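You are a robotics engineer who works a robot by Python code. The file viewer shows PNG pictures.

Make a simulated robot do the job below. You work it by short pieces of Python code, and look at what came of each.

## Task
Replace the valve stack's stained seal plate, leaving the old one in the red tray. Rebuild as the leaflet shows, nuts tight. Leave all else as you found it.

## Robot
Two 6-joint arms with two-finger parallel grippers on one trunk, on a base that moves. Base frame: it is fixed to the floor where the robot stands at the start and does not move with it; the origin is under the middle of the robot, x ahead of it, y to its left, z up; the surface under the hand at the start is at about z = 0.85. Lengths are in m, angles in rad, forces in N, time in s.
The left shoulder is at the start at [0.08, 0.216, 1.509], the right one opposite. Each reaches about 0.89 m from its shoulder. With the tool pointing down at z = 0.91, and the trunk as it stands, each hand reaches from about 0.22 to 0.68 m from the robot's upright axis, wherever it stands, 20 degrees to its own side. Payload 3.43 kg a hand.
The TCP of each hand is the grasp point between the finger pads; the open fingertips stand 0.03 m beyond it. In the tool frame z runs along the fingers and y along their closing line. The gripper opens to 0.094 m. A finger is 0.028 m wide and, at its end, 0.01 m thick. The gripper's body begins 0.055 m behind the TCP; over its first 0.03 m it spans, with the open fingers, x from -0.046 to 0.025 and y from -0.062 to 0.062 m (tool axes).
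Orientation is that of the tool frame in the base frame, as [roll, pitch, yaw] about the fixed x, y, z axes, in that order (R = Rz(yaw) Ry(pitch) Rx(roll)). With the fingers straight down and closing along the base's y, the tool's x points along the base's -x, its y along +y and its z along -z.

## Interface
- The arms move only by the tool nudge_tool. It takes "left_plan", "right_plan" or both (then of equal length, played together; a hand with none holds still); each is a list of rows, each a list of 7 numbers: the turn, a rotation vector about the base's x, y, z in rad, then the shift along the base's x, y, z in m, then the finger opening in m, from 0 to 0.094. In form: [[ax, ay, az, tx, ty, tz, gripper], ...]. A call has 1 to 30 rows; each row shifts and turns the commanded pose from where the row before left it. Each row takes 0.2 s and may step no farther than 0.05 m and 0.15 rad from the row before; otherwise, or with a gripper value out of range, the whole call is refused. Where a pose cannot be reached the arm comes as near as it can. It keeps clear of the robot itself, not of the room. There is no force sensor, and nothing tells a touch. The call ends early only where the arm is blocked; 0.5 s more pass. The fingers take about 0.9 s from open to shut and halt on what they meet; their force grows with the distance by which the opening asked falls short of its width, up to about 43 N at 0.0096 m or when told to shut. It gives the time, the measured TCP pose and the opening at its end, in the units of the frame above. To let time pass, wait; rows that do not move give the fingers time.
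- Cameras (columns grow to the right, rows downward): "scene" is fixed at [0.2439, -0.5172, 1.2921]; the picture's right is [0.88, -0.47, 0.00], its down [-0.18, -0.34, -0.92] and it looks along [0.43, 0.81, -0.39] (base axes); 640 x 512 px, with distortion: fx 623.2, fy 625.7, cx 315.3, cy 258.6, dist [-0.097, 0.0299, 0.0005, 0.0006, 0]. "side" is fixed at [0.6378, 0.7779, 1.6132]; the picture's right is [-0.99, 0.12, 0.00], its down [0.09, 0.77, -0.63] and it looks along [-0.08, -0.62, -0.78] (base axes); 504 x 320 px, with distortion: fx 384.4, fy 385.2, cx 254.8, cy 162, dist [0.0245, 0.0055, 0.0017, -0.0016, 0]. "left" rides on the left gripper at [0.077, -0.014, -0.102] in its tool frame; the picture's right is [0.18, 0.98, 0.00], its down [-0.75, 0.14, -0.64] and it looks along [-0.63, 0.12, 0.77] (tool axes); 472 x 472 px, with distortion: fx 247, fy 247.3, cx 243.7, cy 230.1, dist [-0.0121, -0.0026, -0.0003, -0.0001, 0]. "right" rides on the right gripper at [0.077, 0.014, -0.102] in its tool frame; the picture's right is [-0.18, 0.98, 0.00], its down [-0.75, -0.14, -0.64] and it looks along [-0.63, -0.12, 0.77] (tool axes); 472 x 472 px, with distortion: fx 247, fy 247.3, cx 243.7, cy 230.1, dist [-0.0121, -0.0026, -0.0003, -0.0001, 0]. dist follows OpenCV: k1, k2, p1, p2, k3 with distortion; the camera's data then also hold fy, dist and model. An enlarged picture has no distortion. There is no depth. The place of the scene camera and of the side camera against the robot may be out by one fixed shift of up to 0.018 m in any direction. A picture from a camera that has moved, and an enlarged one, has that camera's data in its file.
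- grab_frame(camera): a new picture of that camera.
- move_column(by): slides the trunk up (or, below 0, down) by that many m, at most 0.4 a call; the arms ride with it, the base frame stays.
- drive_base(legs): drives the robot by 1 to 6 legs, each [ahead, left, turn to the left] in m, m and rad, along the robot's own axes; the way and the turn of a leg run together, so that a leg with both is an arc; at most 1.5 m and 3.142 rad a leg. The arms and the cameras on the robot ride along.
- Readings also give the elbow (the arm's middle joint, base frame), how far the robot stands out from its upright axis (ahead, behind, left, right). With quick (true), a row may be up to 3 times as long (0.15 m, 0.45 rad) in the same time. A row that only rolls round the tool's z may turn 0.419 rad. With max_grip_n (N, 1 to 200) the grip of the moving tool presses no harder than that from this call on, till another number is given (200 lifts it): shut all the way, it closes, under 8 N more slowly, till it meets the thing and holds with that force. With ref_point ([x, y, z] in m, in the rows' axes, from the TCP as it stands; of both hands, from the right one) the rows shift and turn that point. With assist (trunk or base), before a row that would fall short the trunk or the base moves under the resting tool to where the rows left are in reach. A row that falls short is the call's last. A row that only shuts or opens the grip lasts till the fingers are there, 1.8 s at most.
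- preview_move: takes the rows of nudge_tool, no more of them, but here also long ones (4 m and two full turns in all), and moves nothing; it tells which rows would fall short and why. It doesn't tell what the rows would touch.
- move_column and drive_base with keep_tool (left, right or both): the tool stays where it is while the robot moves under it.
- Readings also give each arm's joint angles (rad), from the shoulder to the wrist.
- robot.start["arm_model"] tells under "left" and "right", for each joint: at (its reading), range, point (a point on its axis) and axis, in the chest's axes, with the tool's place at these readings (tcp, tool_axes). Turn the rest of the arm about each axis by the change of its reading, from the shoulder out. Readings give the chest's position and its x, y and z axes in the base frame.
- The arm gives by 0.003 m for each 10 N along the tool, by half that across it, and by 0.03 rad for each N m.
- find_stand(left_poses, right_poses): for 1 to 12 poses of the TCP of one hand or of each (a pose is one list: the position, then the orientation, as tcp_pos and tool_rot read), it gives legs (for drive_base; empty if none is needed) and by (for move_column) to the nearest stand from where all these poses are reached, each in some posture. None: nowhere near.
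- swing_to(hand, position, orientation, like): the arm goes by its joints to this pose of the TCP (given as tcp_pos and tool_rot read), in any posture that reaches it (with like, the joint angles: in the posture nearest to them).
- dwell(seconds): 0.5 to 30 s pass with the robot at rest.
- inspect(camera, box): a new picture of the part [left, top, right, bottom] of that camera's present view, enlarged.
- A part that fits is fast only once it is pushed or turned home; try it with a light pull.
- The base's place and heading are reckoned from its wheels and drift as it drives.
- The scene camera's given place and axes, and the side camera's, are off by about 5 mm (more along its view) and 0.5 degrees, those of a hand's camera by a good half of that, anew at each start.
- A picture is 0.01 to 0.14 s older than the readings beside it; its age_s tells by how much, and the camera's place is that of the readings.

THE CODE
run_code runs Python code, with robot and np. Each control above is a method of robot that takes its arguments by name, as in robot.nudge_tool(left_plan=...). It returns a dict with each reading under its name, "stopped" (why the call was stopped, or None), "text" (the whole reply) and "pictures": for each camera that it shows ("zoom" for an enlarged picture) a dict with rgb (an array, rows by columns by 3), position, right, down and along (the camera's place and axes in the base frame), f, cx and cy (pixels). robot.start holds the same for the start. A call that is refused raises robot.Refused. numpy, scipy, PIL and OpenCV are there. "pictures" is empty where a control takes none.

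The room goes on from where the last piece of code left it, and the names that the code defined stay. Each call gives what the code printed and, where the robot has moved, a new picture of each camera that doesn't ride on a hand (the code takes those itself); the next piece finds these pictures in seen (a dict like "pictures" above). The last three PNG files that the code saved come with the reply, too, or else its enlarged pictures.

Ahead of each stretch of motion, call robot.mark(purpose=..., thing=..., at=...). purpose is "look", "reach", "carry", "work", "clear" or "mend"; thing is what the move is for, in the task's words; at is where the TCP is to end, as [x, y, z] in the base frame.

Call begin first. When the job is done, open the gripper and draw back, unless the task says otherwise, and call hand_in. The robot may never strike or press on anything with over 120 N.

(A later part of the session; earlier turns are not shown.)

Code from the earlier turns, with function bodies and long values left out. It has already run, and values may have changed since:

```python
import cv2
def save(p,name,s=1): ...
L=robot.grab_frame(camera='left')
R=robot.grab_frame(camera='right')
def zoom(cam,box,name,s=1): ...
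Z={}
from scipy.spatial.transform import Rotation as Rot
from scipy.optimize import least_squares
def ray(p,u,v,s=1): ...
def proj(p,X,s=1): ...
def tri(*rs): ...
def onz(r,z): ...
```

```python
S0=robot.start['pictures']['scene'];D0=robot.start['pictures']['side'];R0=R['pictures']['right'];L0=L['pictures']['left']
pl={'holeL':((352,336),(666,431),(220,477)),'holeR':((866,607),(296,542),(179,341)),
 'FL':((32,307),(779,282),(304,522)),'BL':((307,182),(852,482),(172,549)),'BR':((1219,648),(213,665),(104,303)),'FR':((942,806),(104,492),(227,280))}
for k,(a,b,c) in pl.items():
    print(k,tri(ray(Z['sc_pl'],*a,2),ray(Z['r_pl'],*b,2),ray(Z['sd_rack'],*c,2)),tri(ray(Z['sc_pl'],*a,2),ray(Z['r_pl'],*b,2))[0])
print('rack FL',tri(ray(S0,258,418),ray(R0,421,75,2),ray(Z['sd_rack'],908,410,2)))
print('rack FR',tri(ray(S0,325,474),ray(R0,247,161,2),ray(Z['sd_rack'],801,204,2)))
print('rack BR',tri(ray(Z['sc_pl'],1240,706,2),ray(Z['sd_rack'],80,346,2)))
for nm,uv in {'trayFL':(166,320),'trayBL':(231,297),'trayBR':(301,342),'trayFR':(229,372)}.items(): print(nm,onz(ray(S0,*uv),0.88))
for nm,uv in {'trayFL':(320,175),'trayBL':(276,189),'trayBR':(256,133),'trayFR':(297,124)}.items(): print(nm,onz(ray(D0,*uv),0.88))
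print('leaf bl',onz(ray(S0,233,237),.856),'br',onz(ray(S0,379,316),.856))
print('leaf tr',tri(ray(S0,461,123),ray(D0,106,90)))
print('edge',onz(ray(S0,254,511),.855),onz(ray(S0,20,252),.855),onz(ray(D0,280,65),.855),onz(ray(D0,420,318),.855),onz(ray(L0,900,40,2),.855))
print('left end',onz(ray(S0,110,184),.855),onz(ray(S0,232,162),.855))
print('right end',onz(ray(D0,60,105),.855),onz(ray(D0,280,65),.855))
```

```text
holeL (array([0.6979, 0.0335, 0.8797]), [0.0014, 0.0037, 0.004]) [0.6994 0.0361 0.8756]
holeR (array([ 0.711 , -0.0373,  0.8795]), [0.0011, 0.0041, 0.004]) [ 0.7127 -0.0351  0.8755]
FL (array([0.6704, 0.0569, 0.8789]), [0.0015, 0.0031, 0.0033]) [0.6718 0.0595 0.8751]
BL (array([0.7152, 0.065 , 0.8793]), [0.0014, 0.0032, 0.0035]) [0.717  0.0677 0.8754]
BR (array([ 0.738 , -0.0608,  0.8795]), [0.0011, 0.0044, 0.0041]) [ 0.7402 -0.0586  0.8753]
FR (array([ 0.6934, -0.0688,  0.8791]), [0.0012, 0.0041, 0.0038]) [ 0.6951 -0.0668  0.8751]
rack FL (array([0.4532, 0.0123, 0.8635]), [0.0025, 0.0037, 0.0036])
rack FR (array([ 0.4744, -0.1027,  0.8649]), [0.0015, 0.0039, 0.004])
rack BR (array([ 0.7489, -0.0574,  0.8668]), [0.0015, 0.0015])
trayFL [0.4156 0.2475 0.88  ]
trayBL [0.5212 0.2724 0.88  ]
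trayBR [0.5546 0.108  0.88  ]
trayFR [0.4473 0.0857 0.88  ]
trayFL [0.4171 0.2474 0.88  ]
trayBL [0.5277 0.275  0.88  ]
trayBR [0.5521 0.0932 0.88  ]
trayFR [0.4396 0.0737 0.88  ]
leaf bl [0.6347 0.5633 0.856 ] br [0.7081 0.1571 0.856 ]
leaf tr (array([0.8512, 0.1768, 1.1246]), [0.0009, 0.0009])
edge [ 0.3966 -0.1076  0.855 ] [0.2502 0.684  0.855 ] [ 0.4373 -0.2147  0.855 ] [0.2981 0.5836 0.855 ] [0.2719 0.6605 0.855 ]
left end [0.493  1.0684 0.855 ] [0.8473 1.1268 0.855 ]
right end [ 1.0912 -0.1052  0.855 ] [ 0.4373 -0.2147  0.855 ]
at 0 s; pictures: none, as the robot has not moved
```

```python
AM=robot.start['arm_model']
def fk(hand,q,chest_z=1.5084,pts=False):
    m=AM[hand];Rm=np.eye(3);t=np.zeros(3);P=[]
    for i in range(7):
        ax=np.array(m['axis'][i]);p=np.array(m['point'][i])
        P.append(Rm@p+t+[0.0009,0,chest_z])
        if np.linalg.norm(ax)<.5: continue
        r=Rot.from_rotvec(ax/np.linalg.norm(ax)*(q[i]-m['at'][i])).as_matrix()
        t=Rm@(p-r@p)+t;Rm=Rm@r
    pos=Rm@np.array(m['tcp'])+t+[0.0009,0,chest_z];Ro=Rm@np.array(m['tool_axes']).T
    return (pos,Ro,P) if pts else (pos,Ro)
def ik(hand,pos,Ro,q0=None,chest_z=1.5084):
    m=AM[hand];idx=[0,1,3,4,5,6];q=np.array(m['at'] if q0 is None else q0,float)
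    lo=np.array(m['range'])[idx,0];hi=np.array(m['range'])[idx,1]
    def f(x):
        qq=q.copy();qq[idx]=x;p,r=fk(hand,qq,chest_z)
        return np.r_[p-pos,0.2*Rot.from_matrix(r@Ro.T).as_rotvec()]
    s=least_squares(f,np.clip(q[idx],lo+1e-4,hi-1e-4),bounds=(lo,hi));q[idx]=s.x
    return q,round(float(np.linalg.norm(s.fun)),4)
YAW=np.radians(10.4);C=np.array([0.505,0.436,0])
def axes():
    return np.array([np.cos(YAW),np.sin(YAW),0]),np.array([-np.sin(YAW),np.cos(YAW),0])
ez=np.array([0,0,1.])
def W(n,s,z):
    en,es=axes();return C+n*en+s*es+z*ez
def T(X):
    en,es=axes();d=np.asarray(X)-C;return np.array([d@en,d@es,d[2]])
def Rtilt(th,dyaw=0):
    en,es=axes();th=np.radians(th)
    z=-np.sin(th)*es-np.cos(th)*ez;x=-np.cos(th)*es+np.sin(th)*ez
    return Rot.from_rotvec([0,0,dyaw]).as_matrix()@np.stack([x,np.cross(z,x),z],1)
for cz in [1.5084,1.43,1.35]:
  print('chest',cz)
  for nm,(n,s,ztip,th) in {'nutL':(0,.036,1.007,0),'nutL up':(0,.036,1.035,0),'nutR up':(0,-.036,1.035,0),'valve up':(0,0,1.04,0),'valve up20':(0,0,1.04,20),'plate':(0,0,.9,45),'plate up':(0,0,1.045,45),'new':(.118,-.465,.882,45),'rack1':(-.1,-.465,.89,45),'rack3':(.03,-.465,.89,45),'tray':(-.067,-.25,.87,45),'front':(-.12,0,.87,45),'behind':(.06,-.28,.87,45),'frontV':(-.12,0,.86,0)}.items():
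    Ro=Rtilt(th);p=W(n,s,ztip)-0.03*Ro[:,2]
    q,e=ik('left',p,Ro,[.5,.4,0,1.2,0,-1.5,1.2],cz);print('  ',nm,q.round(2),e,T(fk('left',q,cz,True)[2][3]).round(3))
```

```text
chest 1.5084
   nutL [ 0.55  0.4   0.    1.46  0.   -1.85  1.2 ] 0.0 [-0.294 -0.077  1.189]
   nutL up [ 0.55  0.41  0.    1.52  0.   -1.93  1.2 ] 0.0 [-0.289 -0.076  1.192]
   nutR up [ 0.41  0.36  0.    1.61  0.   -1.97  1.35] 0.0 [-0.3   -0.104  1.182]
   valve up [ 0.48  0.39  0.    1.58  0.   -1.97  1.27] 0.0 [-0.294 -0.09   1.187]
   valve up20 [ 0.63  0.46  0.    1.42  0.35 -2.01  1.25] 0.0008 [-0.283 -0.056  1.2  ]
   plate [ 0.77  0.79  0.    0.22  0.63 -1.47  0.78] 0.0156 [-0.221  0.017  1.28 ]
   plate up [ 0.77  0.59  0.    1.04  0.72 -2.01  1.17] 0.0047 [-0.265 -0.011  1.227]
   new [-0.12  0.8   0.    0.22  0.92 -0.83  1.35] 0.0551 [-0.185 -0.224  1.282]
   rack1 [-0.24  0.14  0.    1.24  0.79 -1.14  1.73] 0.0 [-0.378 -0.175  1.155]
   rack3 [-0.13  0.71  0.    0.3   0.95 -0.97  1.34] 0.0 [-0.206 -0.222  1.257]
   tray [ 0.33  0.17  0.    1.12  0.78 -1.48  1.28] 0.0 [-0.36  -0.126  1.158]
   front [ 0.92  0.4   0.    0.79  0.56 -1.75  0.77] 0.0 [-0.328 -0.023  1.189]
   behind [ 0.23  0.73  0.    0.22  0.87 -1.13  1.07] 0.0126 [-0.189 -0.128  1.262]
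   frontV [ 0.58  0.04  0.    1.49  0.   -1.52  1.18] 0.0 [-0.411 -0.121  1.148]
chest 1.43
   nutL [ 0.55  0.44  0.    1.62  0.   -2.01  1.2 ] 0.0141 [-0.283 -0.073  1.117]
   nutL up [ 0.55  0.44  0.    1.69  0.   -2.01  1.2 ] 0.03 [-0.283 -0.073  1.117]
   nutR up [ 0.41  0.36  0.    1.79  0.   -2.01  1.35] 0.0364 [-0.297 -0.104  1.105]
   valve up [ 0.48  0.4   0.    1.75  0.   -2.01  1.27] 0.0365 [-0.291 -0.089  1.11 ]
   valve up20 [ 0.64  0.45  0.    1.61  0.41 -2.01  1.33] 0.0455 [-0.286 -0.056  1.12 ]
   plate [ 0.77  0.64  0.    0.75  0.65 -1.83  1.01] 0.0 [-0.254 -0.004  1.16 ]
   plate up [ 0.78  0.54  0.    1.29  0.84 -2.01  1.35] 0.0463 [-0.276 -0.017  1.139]
   new [-0.1   0.89  0.    0.22  0.89 -1.    1.41] 0.0186 [-0.163 -0.224  1.232]
   rack1 [-0.24  0.1   0.    1.54  0.73 -1.33  1.92] 0.0 [-0.392 -0.169  1.073]
   rack3 [-0.13  0.48  0.    0.99  0.78 -1.28  1.72] 0.0 [-0.267 -0.202  1.126]
   tray [ 0.33  0.11  0.    1.46  0.78 -1.67  1.47] 0.0 [-0.381 -0.129  1.074]
   front [ 0.92  0.3   0.    1.21  0.62 -2.01  0.95] 0.0012 [-0.353 -0.045  1.094]
   behind [ 0.23  0.53  0.    0.85  0.79 -1.47  1.39] 0.0 [-0.244 -0.129  1.135]
   frontV [ 0.58  0.03  0.    1.74  0.   -1.77  1.18] 0.0 [-0.414 -0.122  1.069]
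chest 1.35
   nutL [ 0.55  0.44  0.    1.79 -0.   -2.01  1.2 ] 0.0582 [-0.28  -0.072  1.039]
   nutL up [ 0.55  0.45  0.    1.84 -0.   -2.01  1.2 ] 0.0727 [-0.278 -0.071  1.041]
   nutR up [ 0.41  0.38  0.    1.95 -0.   -2.01  1.35] 0.0789 [-0.292 -0.103  1.028]
   valve up [ 0.48  0.42  0.    1.91 -0.   -2.01  1.27] 0.0788 [-0.285 -0.087  1.034]
   valve up20 [ 0.66  0.47  0.    1.77  0.52 -2.01  1.43] 0.0851 [-0.284 -0.05   1.043]
   plate [ 0.77  0.58  0.    1.07  0.73 -2.01  1.2 ] 0.0127 [-0.266 -0.012  1.068]
   plate up [ 0.8   0.53  0.    1.52  1.   -2.01  1.57] 0.0765 [-0.281 -0.016  1.057]
   new [-0.09  0.8   0.    0.64  0.79 -1.29  1.67] 0.0 [-0.181 -0.216  1.125]
   rack1 [-0.24  0.11  0.    1.77  0.7  -1.51  2.08] 0.0 [-0.387 -0.172  0.994]
   rack3 [-0.13  0.46  0.    1.28  0.74 -1.47  1.91] 0.0 [-0.274 -0.2    1.041]
   tray [ 0.33  0.11  0.    1.71  0.81 -1.85  1.65] 0.0 [-0.381 -0.129  0.994]
   front [ 0.92  0.2   0.    1.53  0.73 -2.01  1.13] 0.0485 [-0.376 -0.066  1.003]
   behind [ 0.23  0.47  0.    1.19  0.79 -1.67  1.6 ] 0.0 [-0.259 -0.13   1.045]
   frontV [ 0.58  0.07  0.    1.95  0.   -2.01  1.18] 0.0018 [-0.401 -0.117  0.991]
at 0 s; pictures: none, as the robot has not moved
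```

```python
from scipy.interpolate import PchipInterpolator, CubicSpline
from scipy.spatial.transform import Slerp
def Rt(th,az=90.):
    # fingers lean th deg from straight down toward table azimuth az (0 = back, 90 = left); tool x on top
    a=np.radians(az)+YAW;h=np.array([np.cos(a),np.sin(a),0]);th=np.radians(th)
    z=np.sin(th)*h-np.cos(th)*ez;x=np.cos(th)*h+np.sin(th)*ez
    return np.stack([x,np.cross(z,x),z],1)
def tip2tcp(p,Ro): return np.asarray(p)-0.03*Ro[:,2]
for cz in [1.5084,1.37]:
  print('chest',cz)
  for nm,(n,s,ztip,th,az) in {'nutL up':(0,.036,1.045,0,35),'nutR up':(0,-.036,1.04,0,35),'valve up':(0,0,1.04,20,90),'plate':(0,0,.9,45,90),'plate up':(0,0,1.045,45,90),'check':(-.12,0,.875,45,90),'thr':(-.12,.16,.875,45,90),'valve':(-.12,.33,.865,20,90),'valve30':(-.12,.33,.865,30,90),'nut':(-.09,-.12,.857,0,0),'nut2':(.045,-.19,.857,0,0),
     'tray':(-.067,-.25,.87,45,90),'tray0':(-.067,-.25,.87,45,0),'tray-90':(-.067,-.25,.87,45,-90),'tray-90up':(-.067,-.25,1.0,45,-90),'new':(.118,-.465,.882,45,-90),'newup':(.118,-.465,1.0,45,-90),'mid':(.05,-.25,1.03,45,0)}.items():
    Ro=Rt(th,az);p=tip2tcp(W(n,s,ztip),Ro)
    q,e=ik('left',p,Ro,[.5,.4,0,1.2,0,-1.5,-1.5 if az>0 else (1.5 if az<0 else -2.5)],cz);print('  ',nm,q.round(2),e,T(fk('left',q,cz,True)[2][3]).round(3))
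```

```text
chest 1.5084
   nutL up [ 0.55  0.42  0.    1.54  0.   -1.96 -2.9 ] 0.0 [-0.287 -0.075  1.193]
   nutR up [ 0.41  0.36  0.    1.62  0.   -1.98 -2.75] 0.0 [-0.298 -0.104  1.183]
   valve up [ 0.31  0.33  0.    1.62 -0.36 -1.88 -1.83] 0.0 [-0.306 -0.121  1.178]
   plate [ 0.12  0.35  0.    0.97 -0.79 -1.43 -1.35] 0.0 [-0.298 -0.149  1.181]
   plate up [ 0.12  0.29  0.    1.51 -0.81 -1.78 -1.7 ] 0.0 [-0.317 -0.148  1.172]
   check [ 0.1  -0.    0.    1.35 -0.79 -1.47 -1.36] 0.0 [-0.421 -0.143  1.146]
   thr [ 0.56  0.07  0.    1.27 -0.81 -1.14 -1.67] 0.0 [-0.399 -0.117  1.15 ]
   valve [ 1.04  0.57  0.    0.67 -0.27 -0.99 -2.31] 0.0 [-0.309  0.031  1.224]
   valve30 [ 0.99  0.47  0.    0.78 -0.45 -0.91 -2.16] 0.0 [-0.32   0.003  1.203]
   nut [ 0.16  0.04  0.    1.46 -0.07 -1.5  -3.  ] 0.03 [-0.406 -0.141  1.148]
   nut2 [ 0.07  0.5   0.    0.81 -0.02 -1.31 -3.  ] 0.0064 [-0.251 -0.163  1.209]
   tray [-0.43  0.51  0.    0.6  -0.62 -1.62 -0.82] 0.0 [-0.286 -0.262  1.211]
   tray0 [-0.27 -0.24  0.    1.57 -0.53 -0.67 -2.38] 0.0 [-0.502 -0.118  1.148]
   tray-90 [ 0.33  0.17  0.    1.12  0.78 -1.48  1.28] 0.0 [-0.36  -0.126  1.158]
   tray-90up [ 0.33  0.1   0.    1.63  0.8  -1.79  1.58] 0.0 [-0.383 -0.13   1.152]
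   new [-0.12  0.8   0.    0.22  0.92 -0.83  1.35] 0.0551 [-0.185 -0.224  1.282]
   newup [-0.09  0.95  0.    0.22  0.87 -1.09  1.45] 0.0029 [-0.153 -0.225  1.327]
   mid [-0.13  0.01  0.    1.83 -0.25 -1.09 -2.8 ] 0.0 [-0.417 -0.153  1.147]
chest 1.37
   nutL up [ 0.55  0.45  0.    1.82 -0.   -2.01 -2.9 ] 0.0676 [-0.279 -0.072  1.06 ]
   nutR up [ 0.41  0.38  0.    1.92 -0.   -2.01 -2.75] 0.0711 [-0.294 -0.103  1.047]
   valve up [ 0.3   0.39  0.    1.89 -0.46 -2.01 -1.97] 0.0455 [-0.285 -0.12   1.05 ]
   plate [ 0.12  0.29  0.    1.5  -0.8  -1.76 -1.69] 0.0 [-0.318 -0.148  1.034]
   plate up [ 0.12  0.4   0.    1.8  -0.91 -2.01 -2.01] 0.0062 [-0.282 -0.15   1.051]
   check [ 0.1  -0.05  0.    1.84 -0.81 -1.78 -1.68] 0.0 [-0.437 -0.142  1.006]
   thr [ 0.56  0.02  0.    1.77 -0.72 -1.47 -1.99] 0.0 [-0.416 -0.124  1.009]
   valve [ 1.04  0.47  0.    1.29 -0.23 -1.49 -2.44] 0.0 [-0.329  0.008  1.063]
   valve30 [ 0.99  0.38  0.    1.37 -0.36 -1.37 -2.38] 0.0 [-0.34  -0.018  1.047]
   nut [ 0.18  0.06  0.    1.89 -0.03 -1.94 -3.  ] 0.0338 [-0.4  -0.14  1.01]
   nut2 [ 0.07  0.44  0.    1.36 -0.01 -1.79 -3.  ] 0.0075 [-0.272 -0.16   1.057]
   tray [-0.43  0.33  0.    1.32 -0.72 -2.01 -1.17] 0.014 [-0.332 -0.228  1.039]
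   tray0 [-0.27 -0.29  0.    2.05 -0.36 -1.06 -2.62] 0.0 [-0.52  -0.11   1.013]
   tray-90 [ 0.33  0.11  0.    1.65  0.8  -1.8   1.6 ] 0.0 [-0.383 -0.13   1.014]
   tray-90up [ 0.33  0.17  0.    1.96  0.92 -2.01  1.91] 0.0112 [-0.359 -0.126  1.02 ]
   new [-0.09  0.85  0.    0.49  0.81 -1.22  1.59] 0.0 [-0.171 -0.219  1.159]
   newup [-0.09  0.77  0.    1.02  0.75 -1.54  1.91] 0.0 [-0.189 -0.214  1.135]
   mid [-0.13  0.16  0.    2.12 -0.22 -1.52 -2.91] 0.0 [-0.369 -0.169  1.018]
at 0 s; pictures: none, as the robot has not moved
```

```python
def meas(r,h='left'): return np.array(r[h+'_tcp_pos']),Rot.from_euler('xyz',r[h+'_tool_rot']).as_matrix()
CMD={h:list(meas(robot.start,h))+[0.094] for h in ('left','right')}
LAST=robot.start
def ease(N,a=0.25):
    t=(np.arange(N)+.5)/N;v=np.minimum(1,np.minimum(t,1-t)/a) if a>0 else np.ones(N)
    return np.cumsum(v)/v.sum()
def path(way,h='left',v=0.04,w=0.135,N=None,a=0.25,start=None):
    # way: list of (pos,R,grip[,slow]); smooth curve through them; returns absolute poses
    st=CMD[h] if start is None else start
    P=np.array([st[0]]+[x[0] for x in way]);Rs=Rot.from_matrix([st[1]]+[x[1] for x in way]);G=np.array([st[2]]+[x[2] for x in way])
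    d=[max(np.linalg.norm(P[i+1]-P[i])/v,(Rs[i+1]*Rs[i].inv()).magnitude()/w,1e-3)*(way[i][3] if len(way[i])>3 else 1) for i in range(len(way))]
    u=np.r_[0,np.cumsum(d)];fp=PchipInterpolator(u,P) if len(way)>1 else (lambda t:P[0]+np.outer(t/u[-1],P[1]-P[0]));fr=Slerp(u,Rs)
    n=N or max(1,int(np.ceil(u[-1]/(1-a))))
    while True:
        t=np.clip(ease(n,a)*u[-1],0,u[-1]);pp=fp(t);rr=fr(t);gg=np.interp(t,u,G)
        dp=np.linalg.norm(np.diff(np.vstack([P[0],pp]),axis=0),axis=1);ra=Rot.concatenate([Rs[0],rr]);dr=(ra[1:]*ra[:-1].inv()).magnitude()
        if dp.max()<0.0495 and dr.max()<0.149: break
        n+=1
    return [(pp[i],rr[i].as_matrix(),float(gg[i])) for i in range(n)]
def rows(poses,h='left',start=None):
    p,r,_=CMD[h] if start is None else start;out=[]
    for pp,rr,g in poses:
        out.append([float(x) for x in np.r_[Rot.from_matrix(rr@r.T).as_rotvec(),pp-p,np.clip(g,0,0.094)]]);p,r=pp,rr
    return out
def chk(poses,h='left'):
    q=np.array(LAST[h+'_joint angles']);cz=LAST['chest position'][2];Q=[];E=[]
    for p,r,g in poses:
        q,e=ik(h,p,r,q,cz);Q.append(q);E.append(e)
    Q=np.array(Q);print(h,len(poses),'rows; worst',max(E),'at',int(np.argmax(E)),'min',Q.min(0).round(2),'max',Q.max(0).round(2));return Q
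def report(r,h='left'):
    p,Ro=meas(r,h)
    print('t',r['clock'],'stopped',r['stopped'],'| tcp(T)',T(p),'err mm',((T(p)-T(CMD[h][0]))*1e3).round(1),'rot err',Rot.from_matrix(Ro@CMD[h][1].T).as_rotvec().round(4),'grip',r[h+'_grip_width'],'q',r[h+'_joint angles'],'chest',r['chest position'][2])
def run(poses,right=None,**kw):
    global LAST
    for i in range(0,len(poses),30):
        a={'left_plan':rows(poses[i:i+30])}
        if right is not None: a['right_plan']=rows(right[i:i+30],'right')
        r=robot.nudge_tool(**a,**kw);LAST=r
        CMD['left']=list(poses[i:i+30][-1])
        if right is not None: CMD['right']=list(right[i:i+30][-1])
        report(r)
        if r['stopped']: print(r['text']);break
    return r
def Ryaw(y): return Rot.from_euler('z',y).as_matrix()@np.diag([-1.,1,-1])
pr=path([(np.array([0.42,-0.08,1.06]),Ryaw(-0.1),.094),(np.array([0.21,-0.27,0.93]),Ryaw(-0.4),.094)],'right')
Q=chk(pr,'right');P=fk('right',Q[-1],pts=True)[2];print(np.array(P));print(proj(S0,np.array(P)[3:]))
pl1=path([(W(-0.085,0.09,1.05),Ryaw(-0.55),.085),(W(-0.04,0.06,1.072),Ryaw(-1.25),.075)],N=len(pr))
chk(pl1)
print(robot.preview_move(left_plan=rows(pl1),right_plan=rows(pr,'right'))['text'])
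```

```text
right 16 rows; worst 0.0115 at 4 min [-0.52 -0.6   0.    1.51 -0.   -2.01  0.  ] max [ 0.4   0.5   0.    2.18 -0.   -1.52  0.52]
[[ 0.0806 -0.2158  1.6105]
 [ 0.0806 -0.2158  1.5086]
 [ 0.0238 -0.1919  1.419 ]
 [-0.0806 -0.148   1.189 ]
 [ 0.0111 -0.1866  1.1466]
 [ 0.2099 -0.27    1.135 ]
 [ 0.21   -0.27    1.065 ]]
[[-1566.1463   371.5638]
 [ -632.26     424.8401]
 [  -38.4734   418.7893]
 [   -1.1449   542.5299]]
left 16 rows; worst 0.0 at 0 min [ 0.63  0.21  0.    1.62  0.   -2.   -1.88] max [ 0.79  0.35  0.    1.7   0.   -1.82 -0.8 ]
right hand would fall short: row 2, 3, 4, 5 (row 2: joint 5 at its end (1 is at the shoulder); short by 0.009 m and 0.0 rad; no clear posture reaches the last pose from here; it does with the base -0.1 m ahead and 0.0 to the left; it does with the tool turned by [-0.244, 0.105, 0.0] rad about the base axes; with assist the robot looks for a place from which the rows are in reach)
at 0 s; pictures: scene, side
```

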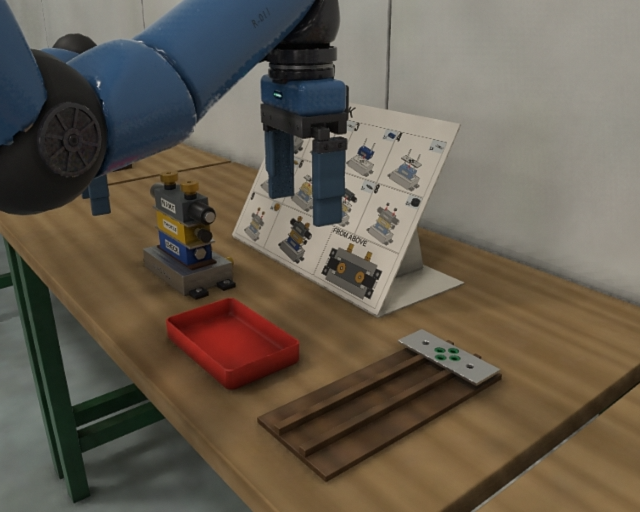

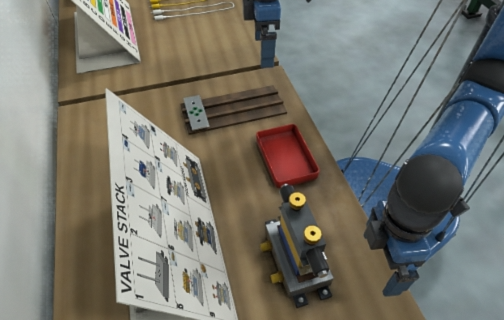

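```python
pr=path([(np.array([0.43,-0.07,1.02]),Ryaw(-0.1),.094),(np.array([0.21,-0.27,0.93]),Ryaw(-0.4),.094)],'right')
chk(pr,'right')
pl1=path([(W(-0.085,0.09,1.05),Ryaw(-0.55),.085),(W(-0.04,0.06,1.072),Ryaw(-1.25),.075)],N=len(pr))
t=robot.preview_move(left_plan=rows(pl1),right_plan=rows(pr,'right'))['text'];print(t)
if 'fall short' not in t or 'no row' in t:
    robot.mark(purpose='reach',thing='left nut',at=list(map(float,W(0,0.036,1.037))))
    r=run(pl1,pr);print(r['text']);print(r['pictures'].keys())
    V1=robot.grab_frame(camera='left');save(V1['pictures']['left'],'a.png',2)
```

```text
right 17 rows; worst 0.0 at 0 min [-0.52 -0.6   0.    1.5  -0.   -2.    0.  ] max [ 0.4   0.5   0.    2.12 -0.   -1.52  0.52]
right hand would fall short: row 15, 16, 17 (row 15: the arm would meet the robot's body; short by 0.004 m and 0.0 rad; no clear posture reaches the last pose from here; it does with the base -0.1 m ahead and 0.0 to the left; it does with the tool turned by [-0.244, 0.105, 0.0] rad about the base axes; with assist the robot looks for a place from which the rows are in reach)
at 0 s; pictures: scene, side
```

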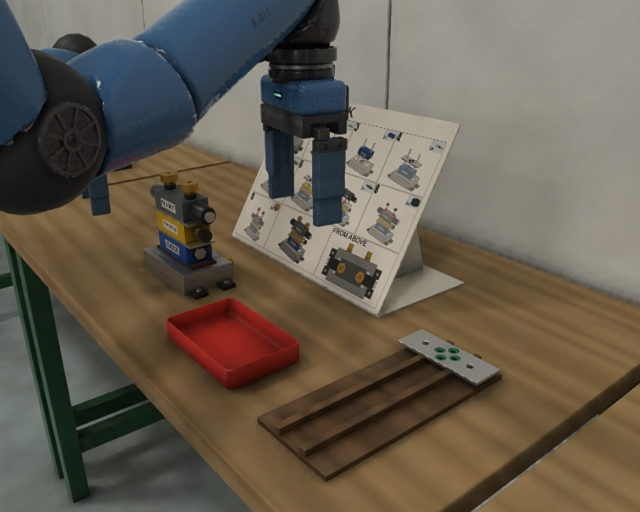

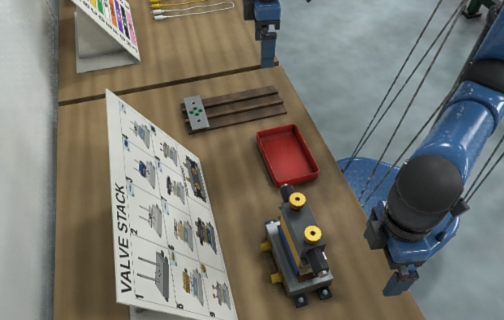

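```python
pr=path([(np.array([0.43,-0.07,1.02]),Ryaw(-0.05),.094),(np.array([0.225,-0.23,0.89]),Ryaw(-0.1),.094)],'right')
Q=chk(pr,'right');P=fk('right',Q[-1],pts=True)[2];print(np.array(P));print(proj(S0,np.array(P)[5:]))
pl1=path([(W(-0.085,0.09,1.05),Ryaw(-0.55),.085),(W(-0.04,0.06,1.072),Ryaw(-1.25),.075)],N=len(pr))
t=robot.preview_move(left_plan=rows(pl1),right_plan=rows(pr,'right'))['text'];print(t)
if 'would fall short' not in t:
    robot.mark(purpose='reach',thing='left nut',at=list(map(float,W(0,0.036,1.037))))
    r=run(pl1,pr);print(r['text']);print(r['pictures'].keys())
    V1=robot.grab_frame(camera='left');save(V1['pictures']['left'],'a.png',2)
```

```text
right 16 rows; worst 0.0 at 0 min [-0.52 -0.56  0.    1.5  -0.   -2.    0.  ] max [ 0.1   0.5   0.    1.99 -0.   -1.41  0.52]
[[ 0.0806 -0.2158  1.6105]
 [ 0.0806 -0.2158  1.5086]
 [ 0.0228 -0.21    1.4167]
 [-0.0811 -0.1997  1.1825]
 [ 0.0128 -0.2091  1.1297]
 [ 0.2249 -0.23    1.095 ]
 [ 0.225  -0.23    1.025 ]]
[[ 12.4838 431.5768]
 [ 39.5815 534.171 ]]
every row is in reach
t 3.7 stopped None | tcp(T) [-0.0399  0.0597  1.0722] err mm [ 0.1 -0.3  0.2] rot err [0.0058 0.0015 0.0014] grip 0.0761 q [0.627, 0.349, 0.0, 1.644, -0.007, -1.993, -1.876] chest 1.5084
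clock: 3.7
left_tcp_pos: [0.455, 0.4875, 1.0722]
left_tool_rot: [-3.142, -0.006, 1.893]
left_grip_width: 0.0761
left_joint angles: [0.627, 0.349, 0.0, 1.644, -0.007, -1.993, -1.876]
left_elbow: [0.2097, 0.3075, 1.1791]
right_tcp_pos: [0.2265, -0.2315, 0.8891]
right_tool_rot: [3.139, 0.0, 3.038]
right_grip_width: 0.0939
right_joint angles: [0.117, -0.557, 0.0, 1.97, 0.003, -1.414, -0.014]
right_elbow: [-0.0788, -0.1952, 1.1803]
left joints allow a turn about the tool's z of: [1.047, -4.887]
right joints allow a turn about the tool's z of: [2.967, -2.967]
trunk travel left (down, up): [-0.84, 0.0]
robot x, y, heading: [0.0014, 0.0006, 0.001]
stands out: [0.51, 0.332, 0.583, 0.304]
chest position: [0.0008, -0.0003, 1.5084]
chest axes: [[1.0, 0.0, -0.0001], [0.0, 1.0, 0.0001], [0.0001, -0.0001, 1.0]]
dict_keys([])
at 4 s; pictures: scene, side, a.png
```

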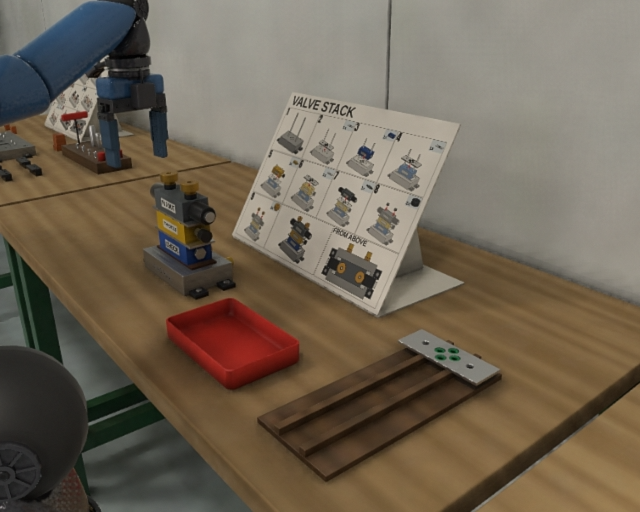

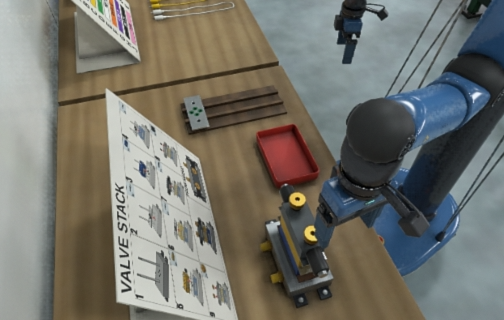

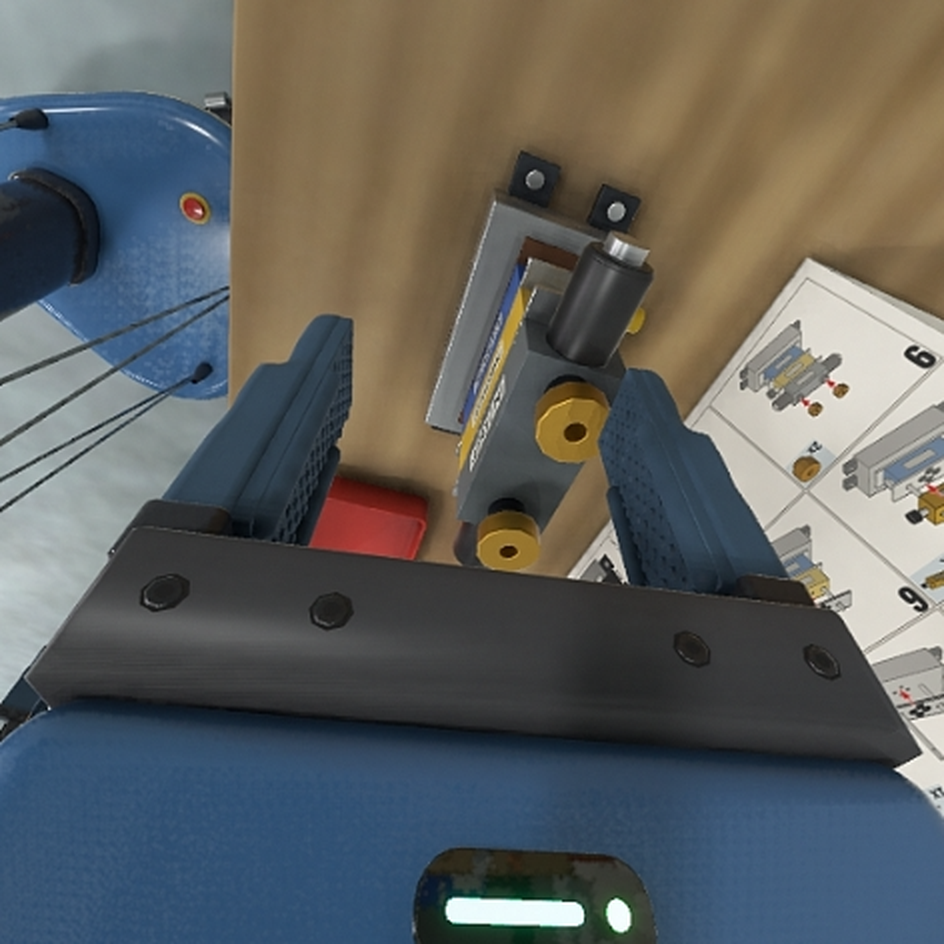

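```python
zoom('scene',[255,105,385,205],'a.png',2)
zoom('scene',[235,160,365,275],'b.png',2)
Z['sd_h1']=zoom('side',[290,130,450,260],'c.png',2)
```

```text
at 4 s; pictures: a.png, b.png, c.png
```

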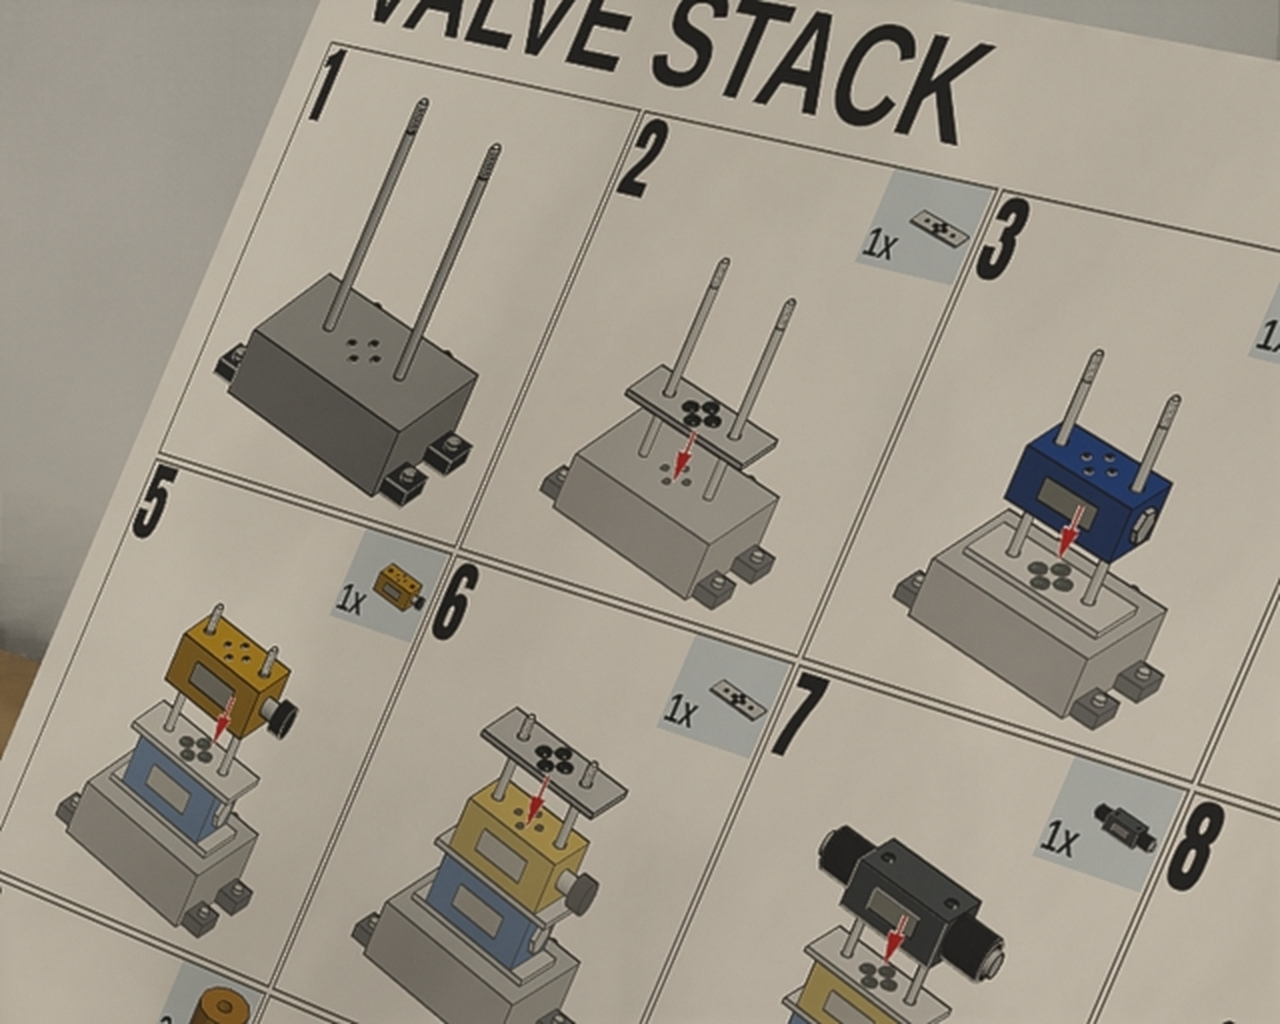

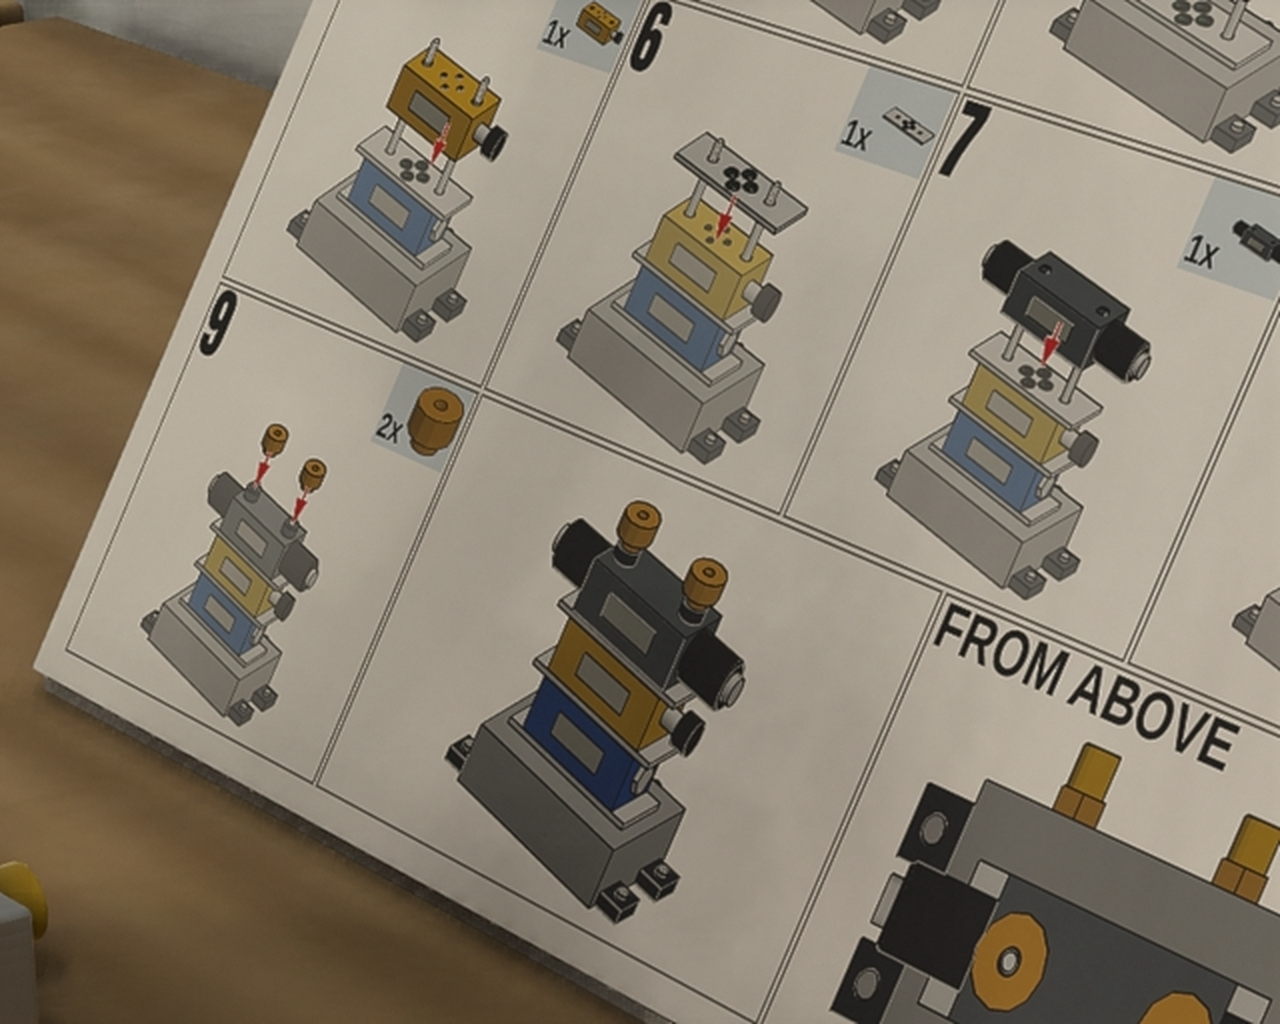

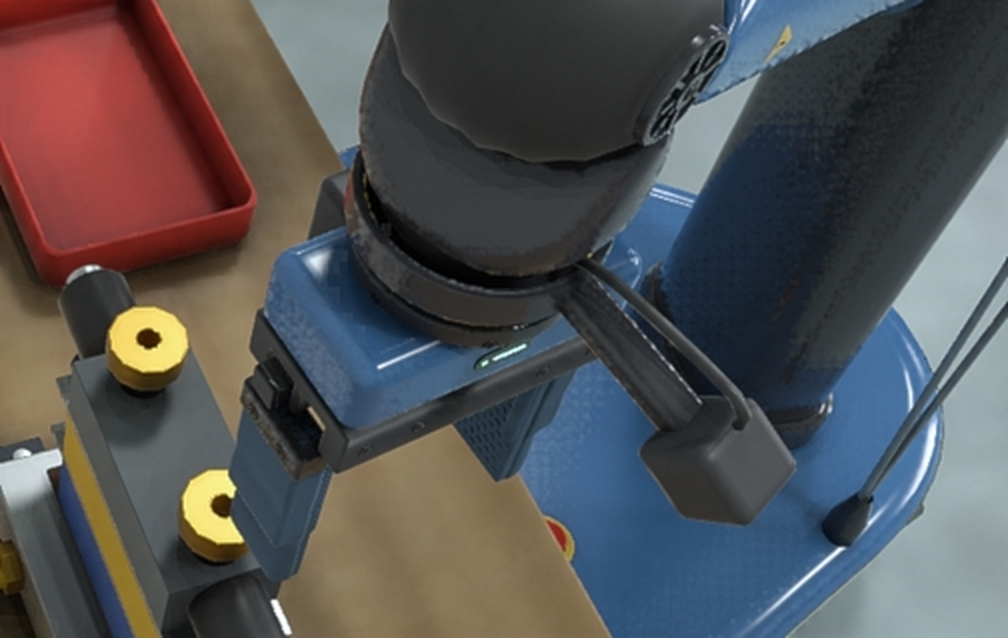

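```python
Z['v1a']=zoom('left',[205,65,335,195],'a.png',2)
Z['v1b']=zoom('left',[205,175,325,295],'b.png',2)
Z['sc_h1']=zoom('scene',[70,45,220,195],'c.png',2)
```

```text
at 4 s; pictures: a.png, b.png, c.png
```

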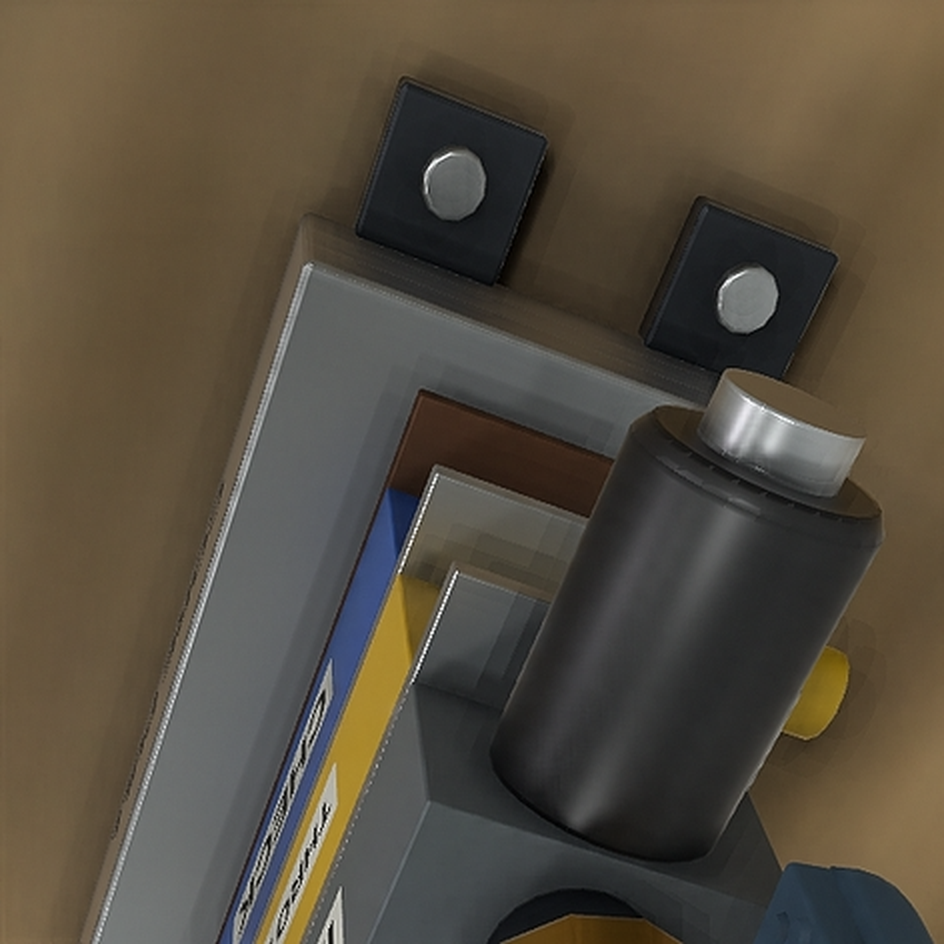

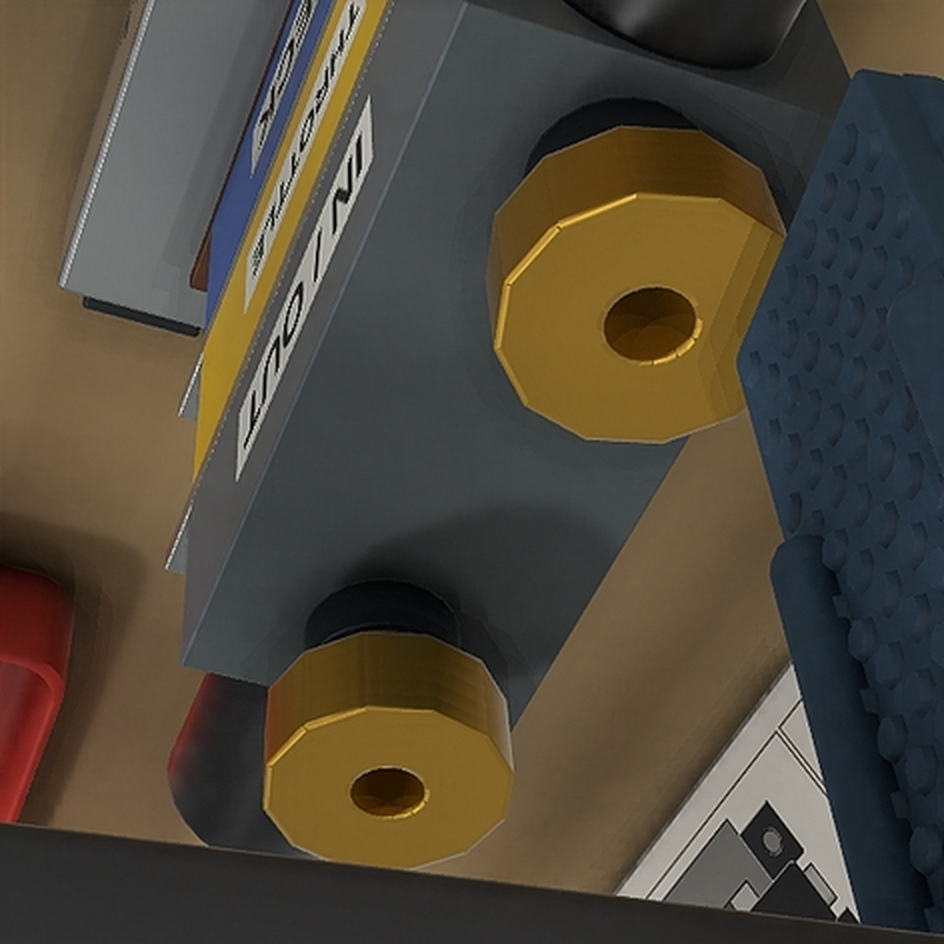

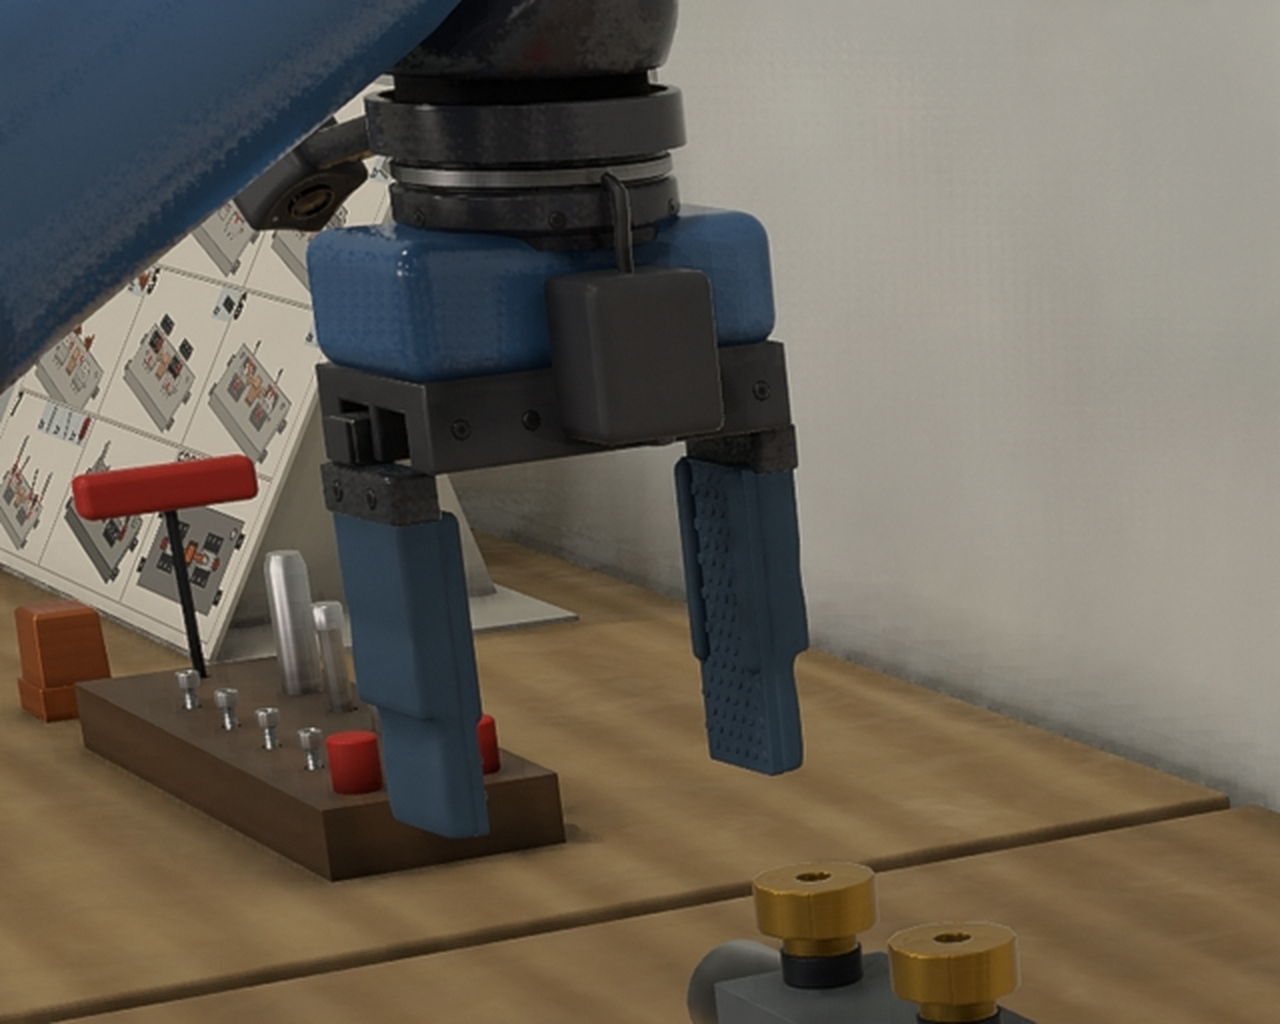

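```python
OBS=[] # (camera name, view id, picture, point name, u, v, scale)
def add(cam,vid,p,d,s=2):
    for k,(u,v) in d.items(): OBS.append((cam,vid,p,k,u,v,s))
add('scene','sc',Z['sc_top'],dict(nutL=(436,109),nutR=(700,226),vFL=(249,313),vBL=(565,252),vBR=(934,421),vFR=(606,491),p3FL=(229,521),p3FR=(682,769),p2FL=(258,775),p2BR=(1028,958)))
add('scene','sc',Z['sc_bot'],dict(bFL=(99,320),bFR=(581,648),bBR=(1168,484),tBR=(1104,707),tFR=(774,809),p1FL=(266,277),p1FR=(690,548),p1BR=(988,466),p2FL=(241,42),p2FR=(665,297),p2BR=(971,217)))
add('side','sd',Z['sd'],dict(nutL=(562,265),nutR=(492,109),bFL=(656,469),bBR=(347,229),tFL=(618,533),tBL=(508,568),tBR=(374,215),vFL=(622,316),vBL=(511,349),vBR=(421,134),bBL=(459,533),p1BL=(498,490)))
add('left','l0',Z['l_st'],dict(bFL=(586,350),tFL=(682,372),tBL=(690,592),bBL=(612,753),p1FL=(529,481),p1BL=(548,686),p2FL=(500,636),p2BL=(524,847),p3FL=(464,833)))
add('left','l1',Z['v1a'],dict(bFL=(307,264),tFL=(455,185),tBL=(748,301),p1FL=(421,396),p2FL=(436,474),p3FL=(455,572),vFL=(429,801)))
add('left','l1',Z['v1b'],dict(nutL=(652,325),nutR=(389,793),vFR=(184,664),bFR=(61,287),p1FR=(191,286),p2FR=(179,414),p3FR=(167,568)))
for k,(a,b,c) in pl.items():
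    add('scene','sc',Z['sc_pl'],{'N'+k:a});add('right','r0',Z['r_pl'],{'N'+k:b});add('side','sd',Z['sd_rack'],{'N'+k:c})
CORR={c:np.zeros(6) for c in ('scene','side','left','right')}
def fix(p,cam,c=None,e=None):
    c=CORR[cam] if c is None else c
    A=np.stack([p['right'],p['down'],p['along']],1);U,_,Vt=np.linalg.svd(A);A=U@Vt
    q=dict(p);pos=np.array(p['position'])+A@c[:3];A=A@Rot.from_rotvec(c[3:]).as_matrix()
    if e is not None:
        piv=pos+A[:,2]*0.09;Re=Rot.from_rotvec(e[3:]).as_matrix();pos=piv+Re@(pos-piv)+e[:3];A=Re@A
    q['position']=pos;q['right'],q['down'],q['along']=A.T;return q
PTS={};VERR={}
LEVEL=[['bFL','bFR','bBR','bBL'],['tFL','tFR','tBL','tBR'],['vFL','vFR','vBL','vBR'],['p1FL','p1FR','p1BL','p1BR'],['p2FL','p2FR','p2BL','p2BR'],['p3FL','p3FR'],['nutL','nutR'],['N'+k for k in pl],['studL','studR']]
def bundle(verbose=True):
    names=sorted({o[3] for o in OBS if len({x[1] for x in OBS if x[3]==o[3]})>1});cams=list(CORR)
    vs=sorted({o[1] for o in OBS if o[0] in('left','right')})
    X0=[tri(*[ray(fix(o[2],o[0]),*o[4:]) for o in OBS if o[3]==n])[0] for n in names]
    x0=np.r_[np.concatenate([CORR[c] for c in cams]),np.zeros(3),np.zeros(6*len(vs)),np.ravel(X0)]
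    grp={}
    for o in OBS:
        if o[3] in names: grp.setdefault((o[0],o[1],id(o[2]),o[6]),[]).append(o)
    def f(x,det=False):
        cc={c:x[6*i:6*i+6] for i,c in enumerate(cams)};sh=x[24:27];ve=x[27:27+6*len(vs)].reshape(-1,6);X=x[27+6*len(vs):].reshape(-1,3);res=[];D=[]
        for (cam,vid,_,s),os in grp.items():
            p=fix(os[0][2],cam,cc[cam],ve[vs.index(vid)] if vid in vs else None)
            e=proj(p,X[[names.index(o[3]) for o in os]],s)-np.array([o[4:6] for o in os]);res.append(e.ravel()/1.5);D+=[(vid,o[3],ee.round(1)) for o,ee in zip(os,e)]
        for c in cams:
            if c in('scene','side'):
                p=robot.start['pictures'][c];A=np.stack([p['right'],p['down'],p['along']],1);res+=[(cc[c][:3]-A.T@sh)/[.004,.004,.007],cc[c][3:]/.007]
            else: res+=[cc[c][:3]/.0025,cc[c][3:]/.004]
        res+=[sh/.009,(ve/[.0002,.0002,.0002,.001,.001,.001]).ravel()]
        for g in LEVEL:
            z=np.array([X[names.index(n),2] for n in g if n in names])
            if len(z)>1: res.append((z-z.mean())/.0002)
        return D if det else np.concatenate(res)
    s=least_squares(f,x0,loss='soft_l1',f_scale=2,x_scale=1e-3);x=s.x
    for i,c in enumerate(cams): CORR[c]=x[6*i:6*i+6].copy()
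    for i,v in enumerate(vs): VERR[v]=x[27+6*i:33+6*i].copy()
    X=x[27+6*len(vs):].reshape(-1,3);sd=np.sqrt(np.diag(np.linalg.inv(s.jac.T@s.jac)))
    for n,p in zip(names,X): PTS[n]=p
    if verbose:
        print('cost',s.cost,len(s.fun));print({c:(CORR[c]*1e3).round(1) for c in cams},'sd left',(sd[12:18]*1e3).round(1));print({v:(VERR[v]*1e3).round(1) for v in vs})
        print('big',[d for d in f(x,True) if np.abs(d[2]).max()>3])
        for i,n in enumerate(names): print(n,PTS[n],T(PTS[n]),(sd[27+6*len(vs)+3*i:][:3]*1e3).round(1))
bundle()
```

```text
cost 15.463482706540644 209
{'scene': array([-1. ,  5. ,  4.5,  5.5,  2.6,  5. ]), 'side': array([ 3.4,  2.1,  5.8, -1. , -1. , -1.4]), 'left': array([-0.8,  0.9,  1.9,  2.2,  0.7, -0.1]), 'right': array([-2.3,  0.4, -1.1, -1.2, -2.8, -2.6])} sd left [0.9 1.4 1.6 2.2 2.6 2.4]
{'l0': array([ 0. ,  0. ,  0. ,  0.1, -0.1,  0.1]), 'l1': array([-0. ,  0. , -0. ,  0.2,  0.1, -0. ]), 'r0': array([-0. , -0. ,  0. , -0.2, -0. ,  0. ])}
big []
NBL [0.7147 0.0642 0.8775] [ 0.1391 -0.4035  0.8775] [2.1 1.9 2.6]
NBR [ 0.7371 -0.0614  0.8777] [ 0.1385 -0.5312  0.8777] [2.4 2.4 2.6]
NFL [0.6697 0.056  0.8774] [ 0.0934 -0.4034  0.8774] [1.9 1.8 2.6]
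NFR [ 0.6923 -0.0696  0.8775] [ 0.0929 -0.5311  0.8775] [2.2 2.4 2.6]
NholeL [0.6972 0.0329 0.8777] [ 0.1163 -0.4312  0.8777] [2.1 1.9 2.6]
NholeR [ 0.7101 -0.038   0.8777] [ 0.1161 -0.5032  0.8777] [2.2 2.2 2.6]
bBL [0.5373 0.5186 0.8901] [0.0467 0.0754 0.8901] [1.  0.8 2.4]
bBR [0.5634 0.3729 0.8899] [ 0.046  -0.0726  0.8899] [1.  0.8 2.4]
bFL [0.4497 0.5033 0.8901] [-0.0422  0.0762  0.8901] [0.6 0.6 2.4]
bFR [0.4766 0.3577 0.8901] [-0.0421 -0.0719  0.8901] [0.7 0.6 2.4]
nutL [0.4998 0.4742 1.0247] [0.0018 0.0385 1.0247] [0.8 0.6 2.1]
nutR [0.5127 0.4033 1.0247] [ 0.0016 -0.0336  1.0247] [0.8 0.6 2.1]
p1BL [0.5178 0.505  0.8946] [0.025  0.0655 0.8946] [0.9 0.7 2.4]
p1FL [0.4728 0.4972 0.8946] [-0.0206  0.066   0.8946] [0.6 0.6 2.4]
p1FR [0.4959 0.372  0.8946] [-0.0205 -0.0613  0.8946] [0.7 0.6 2.4]
p2FL [0.4727 0.4971 0.9306] [-0.0207  0.0659  0.9306] [0.6 0.6 2.3]
p2FR [0.4955 0.372  0.9305] [-0.0209 -0.0613  0.9305] [0.7 0.6 2.3]
p3FL [0.4725 0.4971 0.9665] [-0.0209  0.066   0.9665] [0.7 0.6 2.2]
p3FR [0.4955 0.372  0.9665] [-0.0208 -0.0612  0.9665] [0.7 0.6 2.2]
tBL [0.5157 0.5286 0.8672] [0.0272 0.0892 0.8672] [0.9 0.8 2.5]
tBR [0.5462 0.3553 0.8672] [ 0.0259 -0.0868  0.8672] [1.  0.9 2.5]
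tFL [0.4666 0.5197 0.8672] [-0.0227  0.0892  0.8672] [0.7 0.7 2.5]
vBL [0.5199 0.4922 0.9983] [0.0248 0.0525 0.9983] [0.8 0.8 2.1]
vBR [0.5378 0.3945 0.9983] [ 0.0248 -0.0467  0.9983] [0.9 0.8 2.1]
vFL [0.475  0.4835 0.9984] [-0.0209  0.0522  0.9984] [0.7 0.6 2.1]
vFR [0.4931 0.3858 0.9984] [-0.0208 -0.0472  0.9984] [0.7 0.6 2.1]
at 4 s; pictures: none, as the robot has not moved
```

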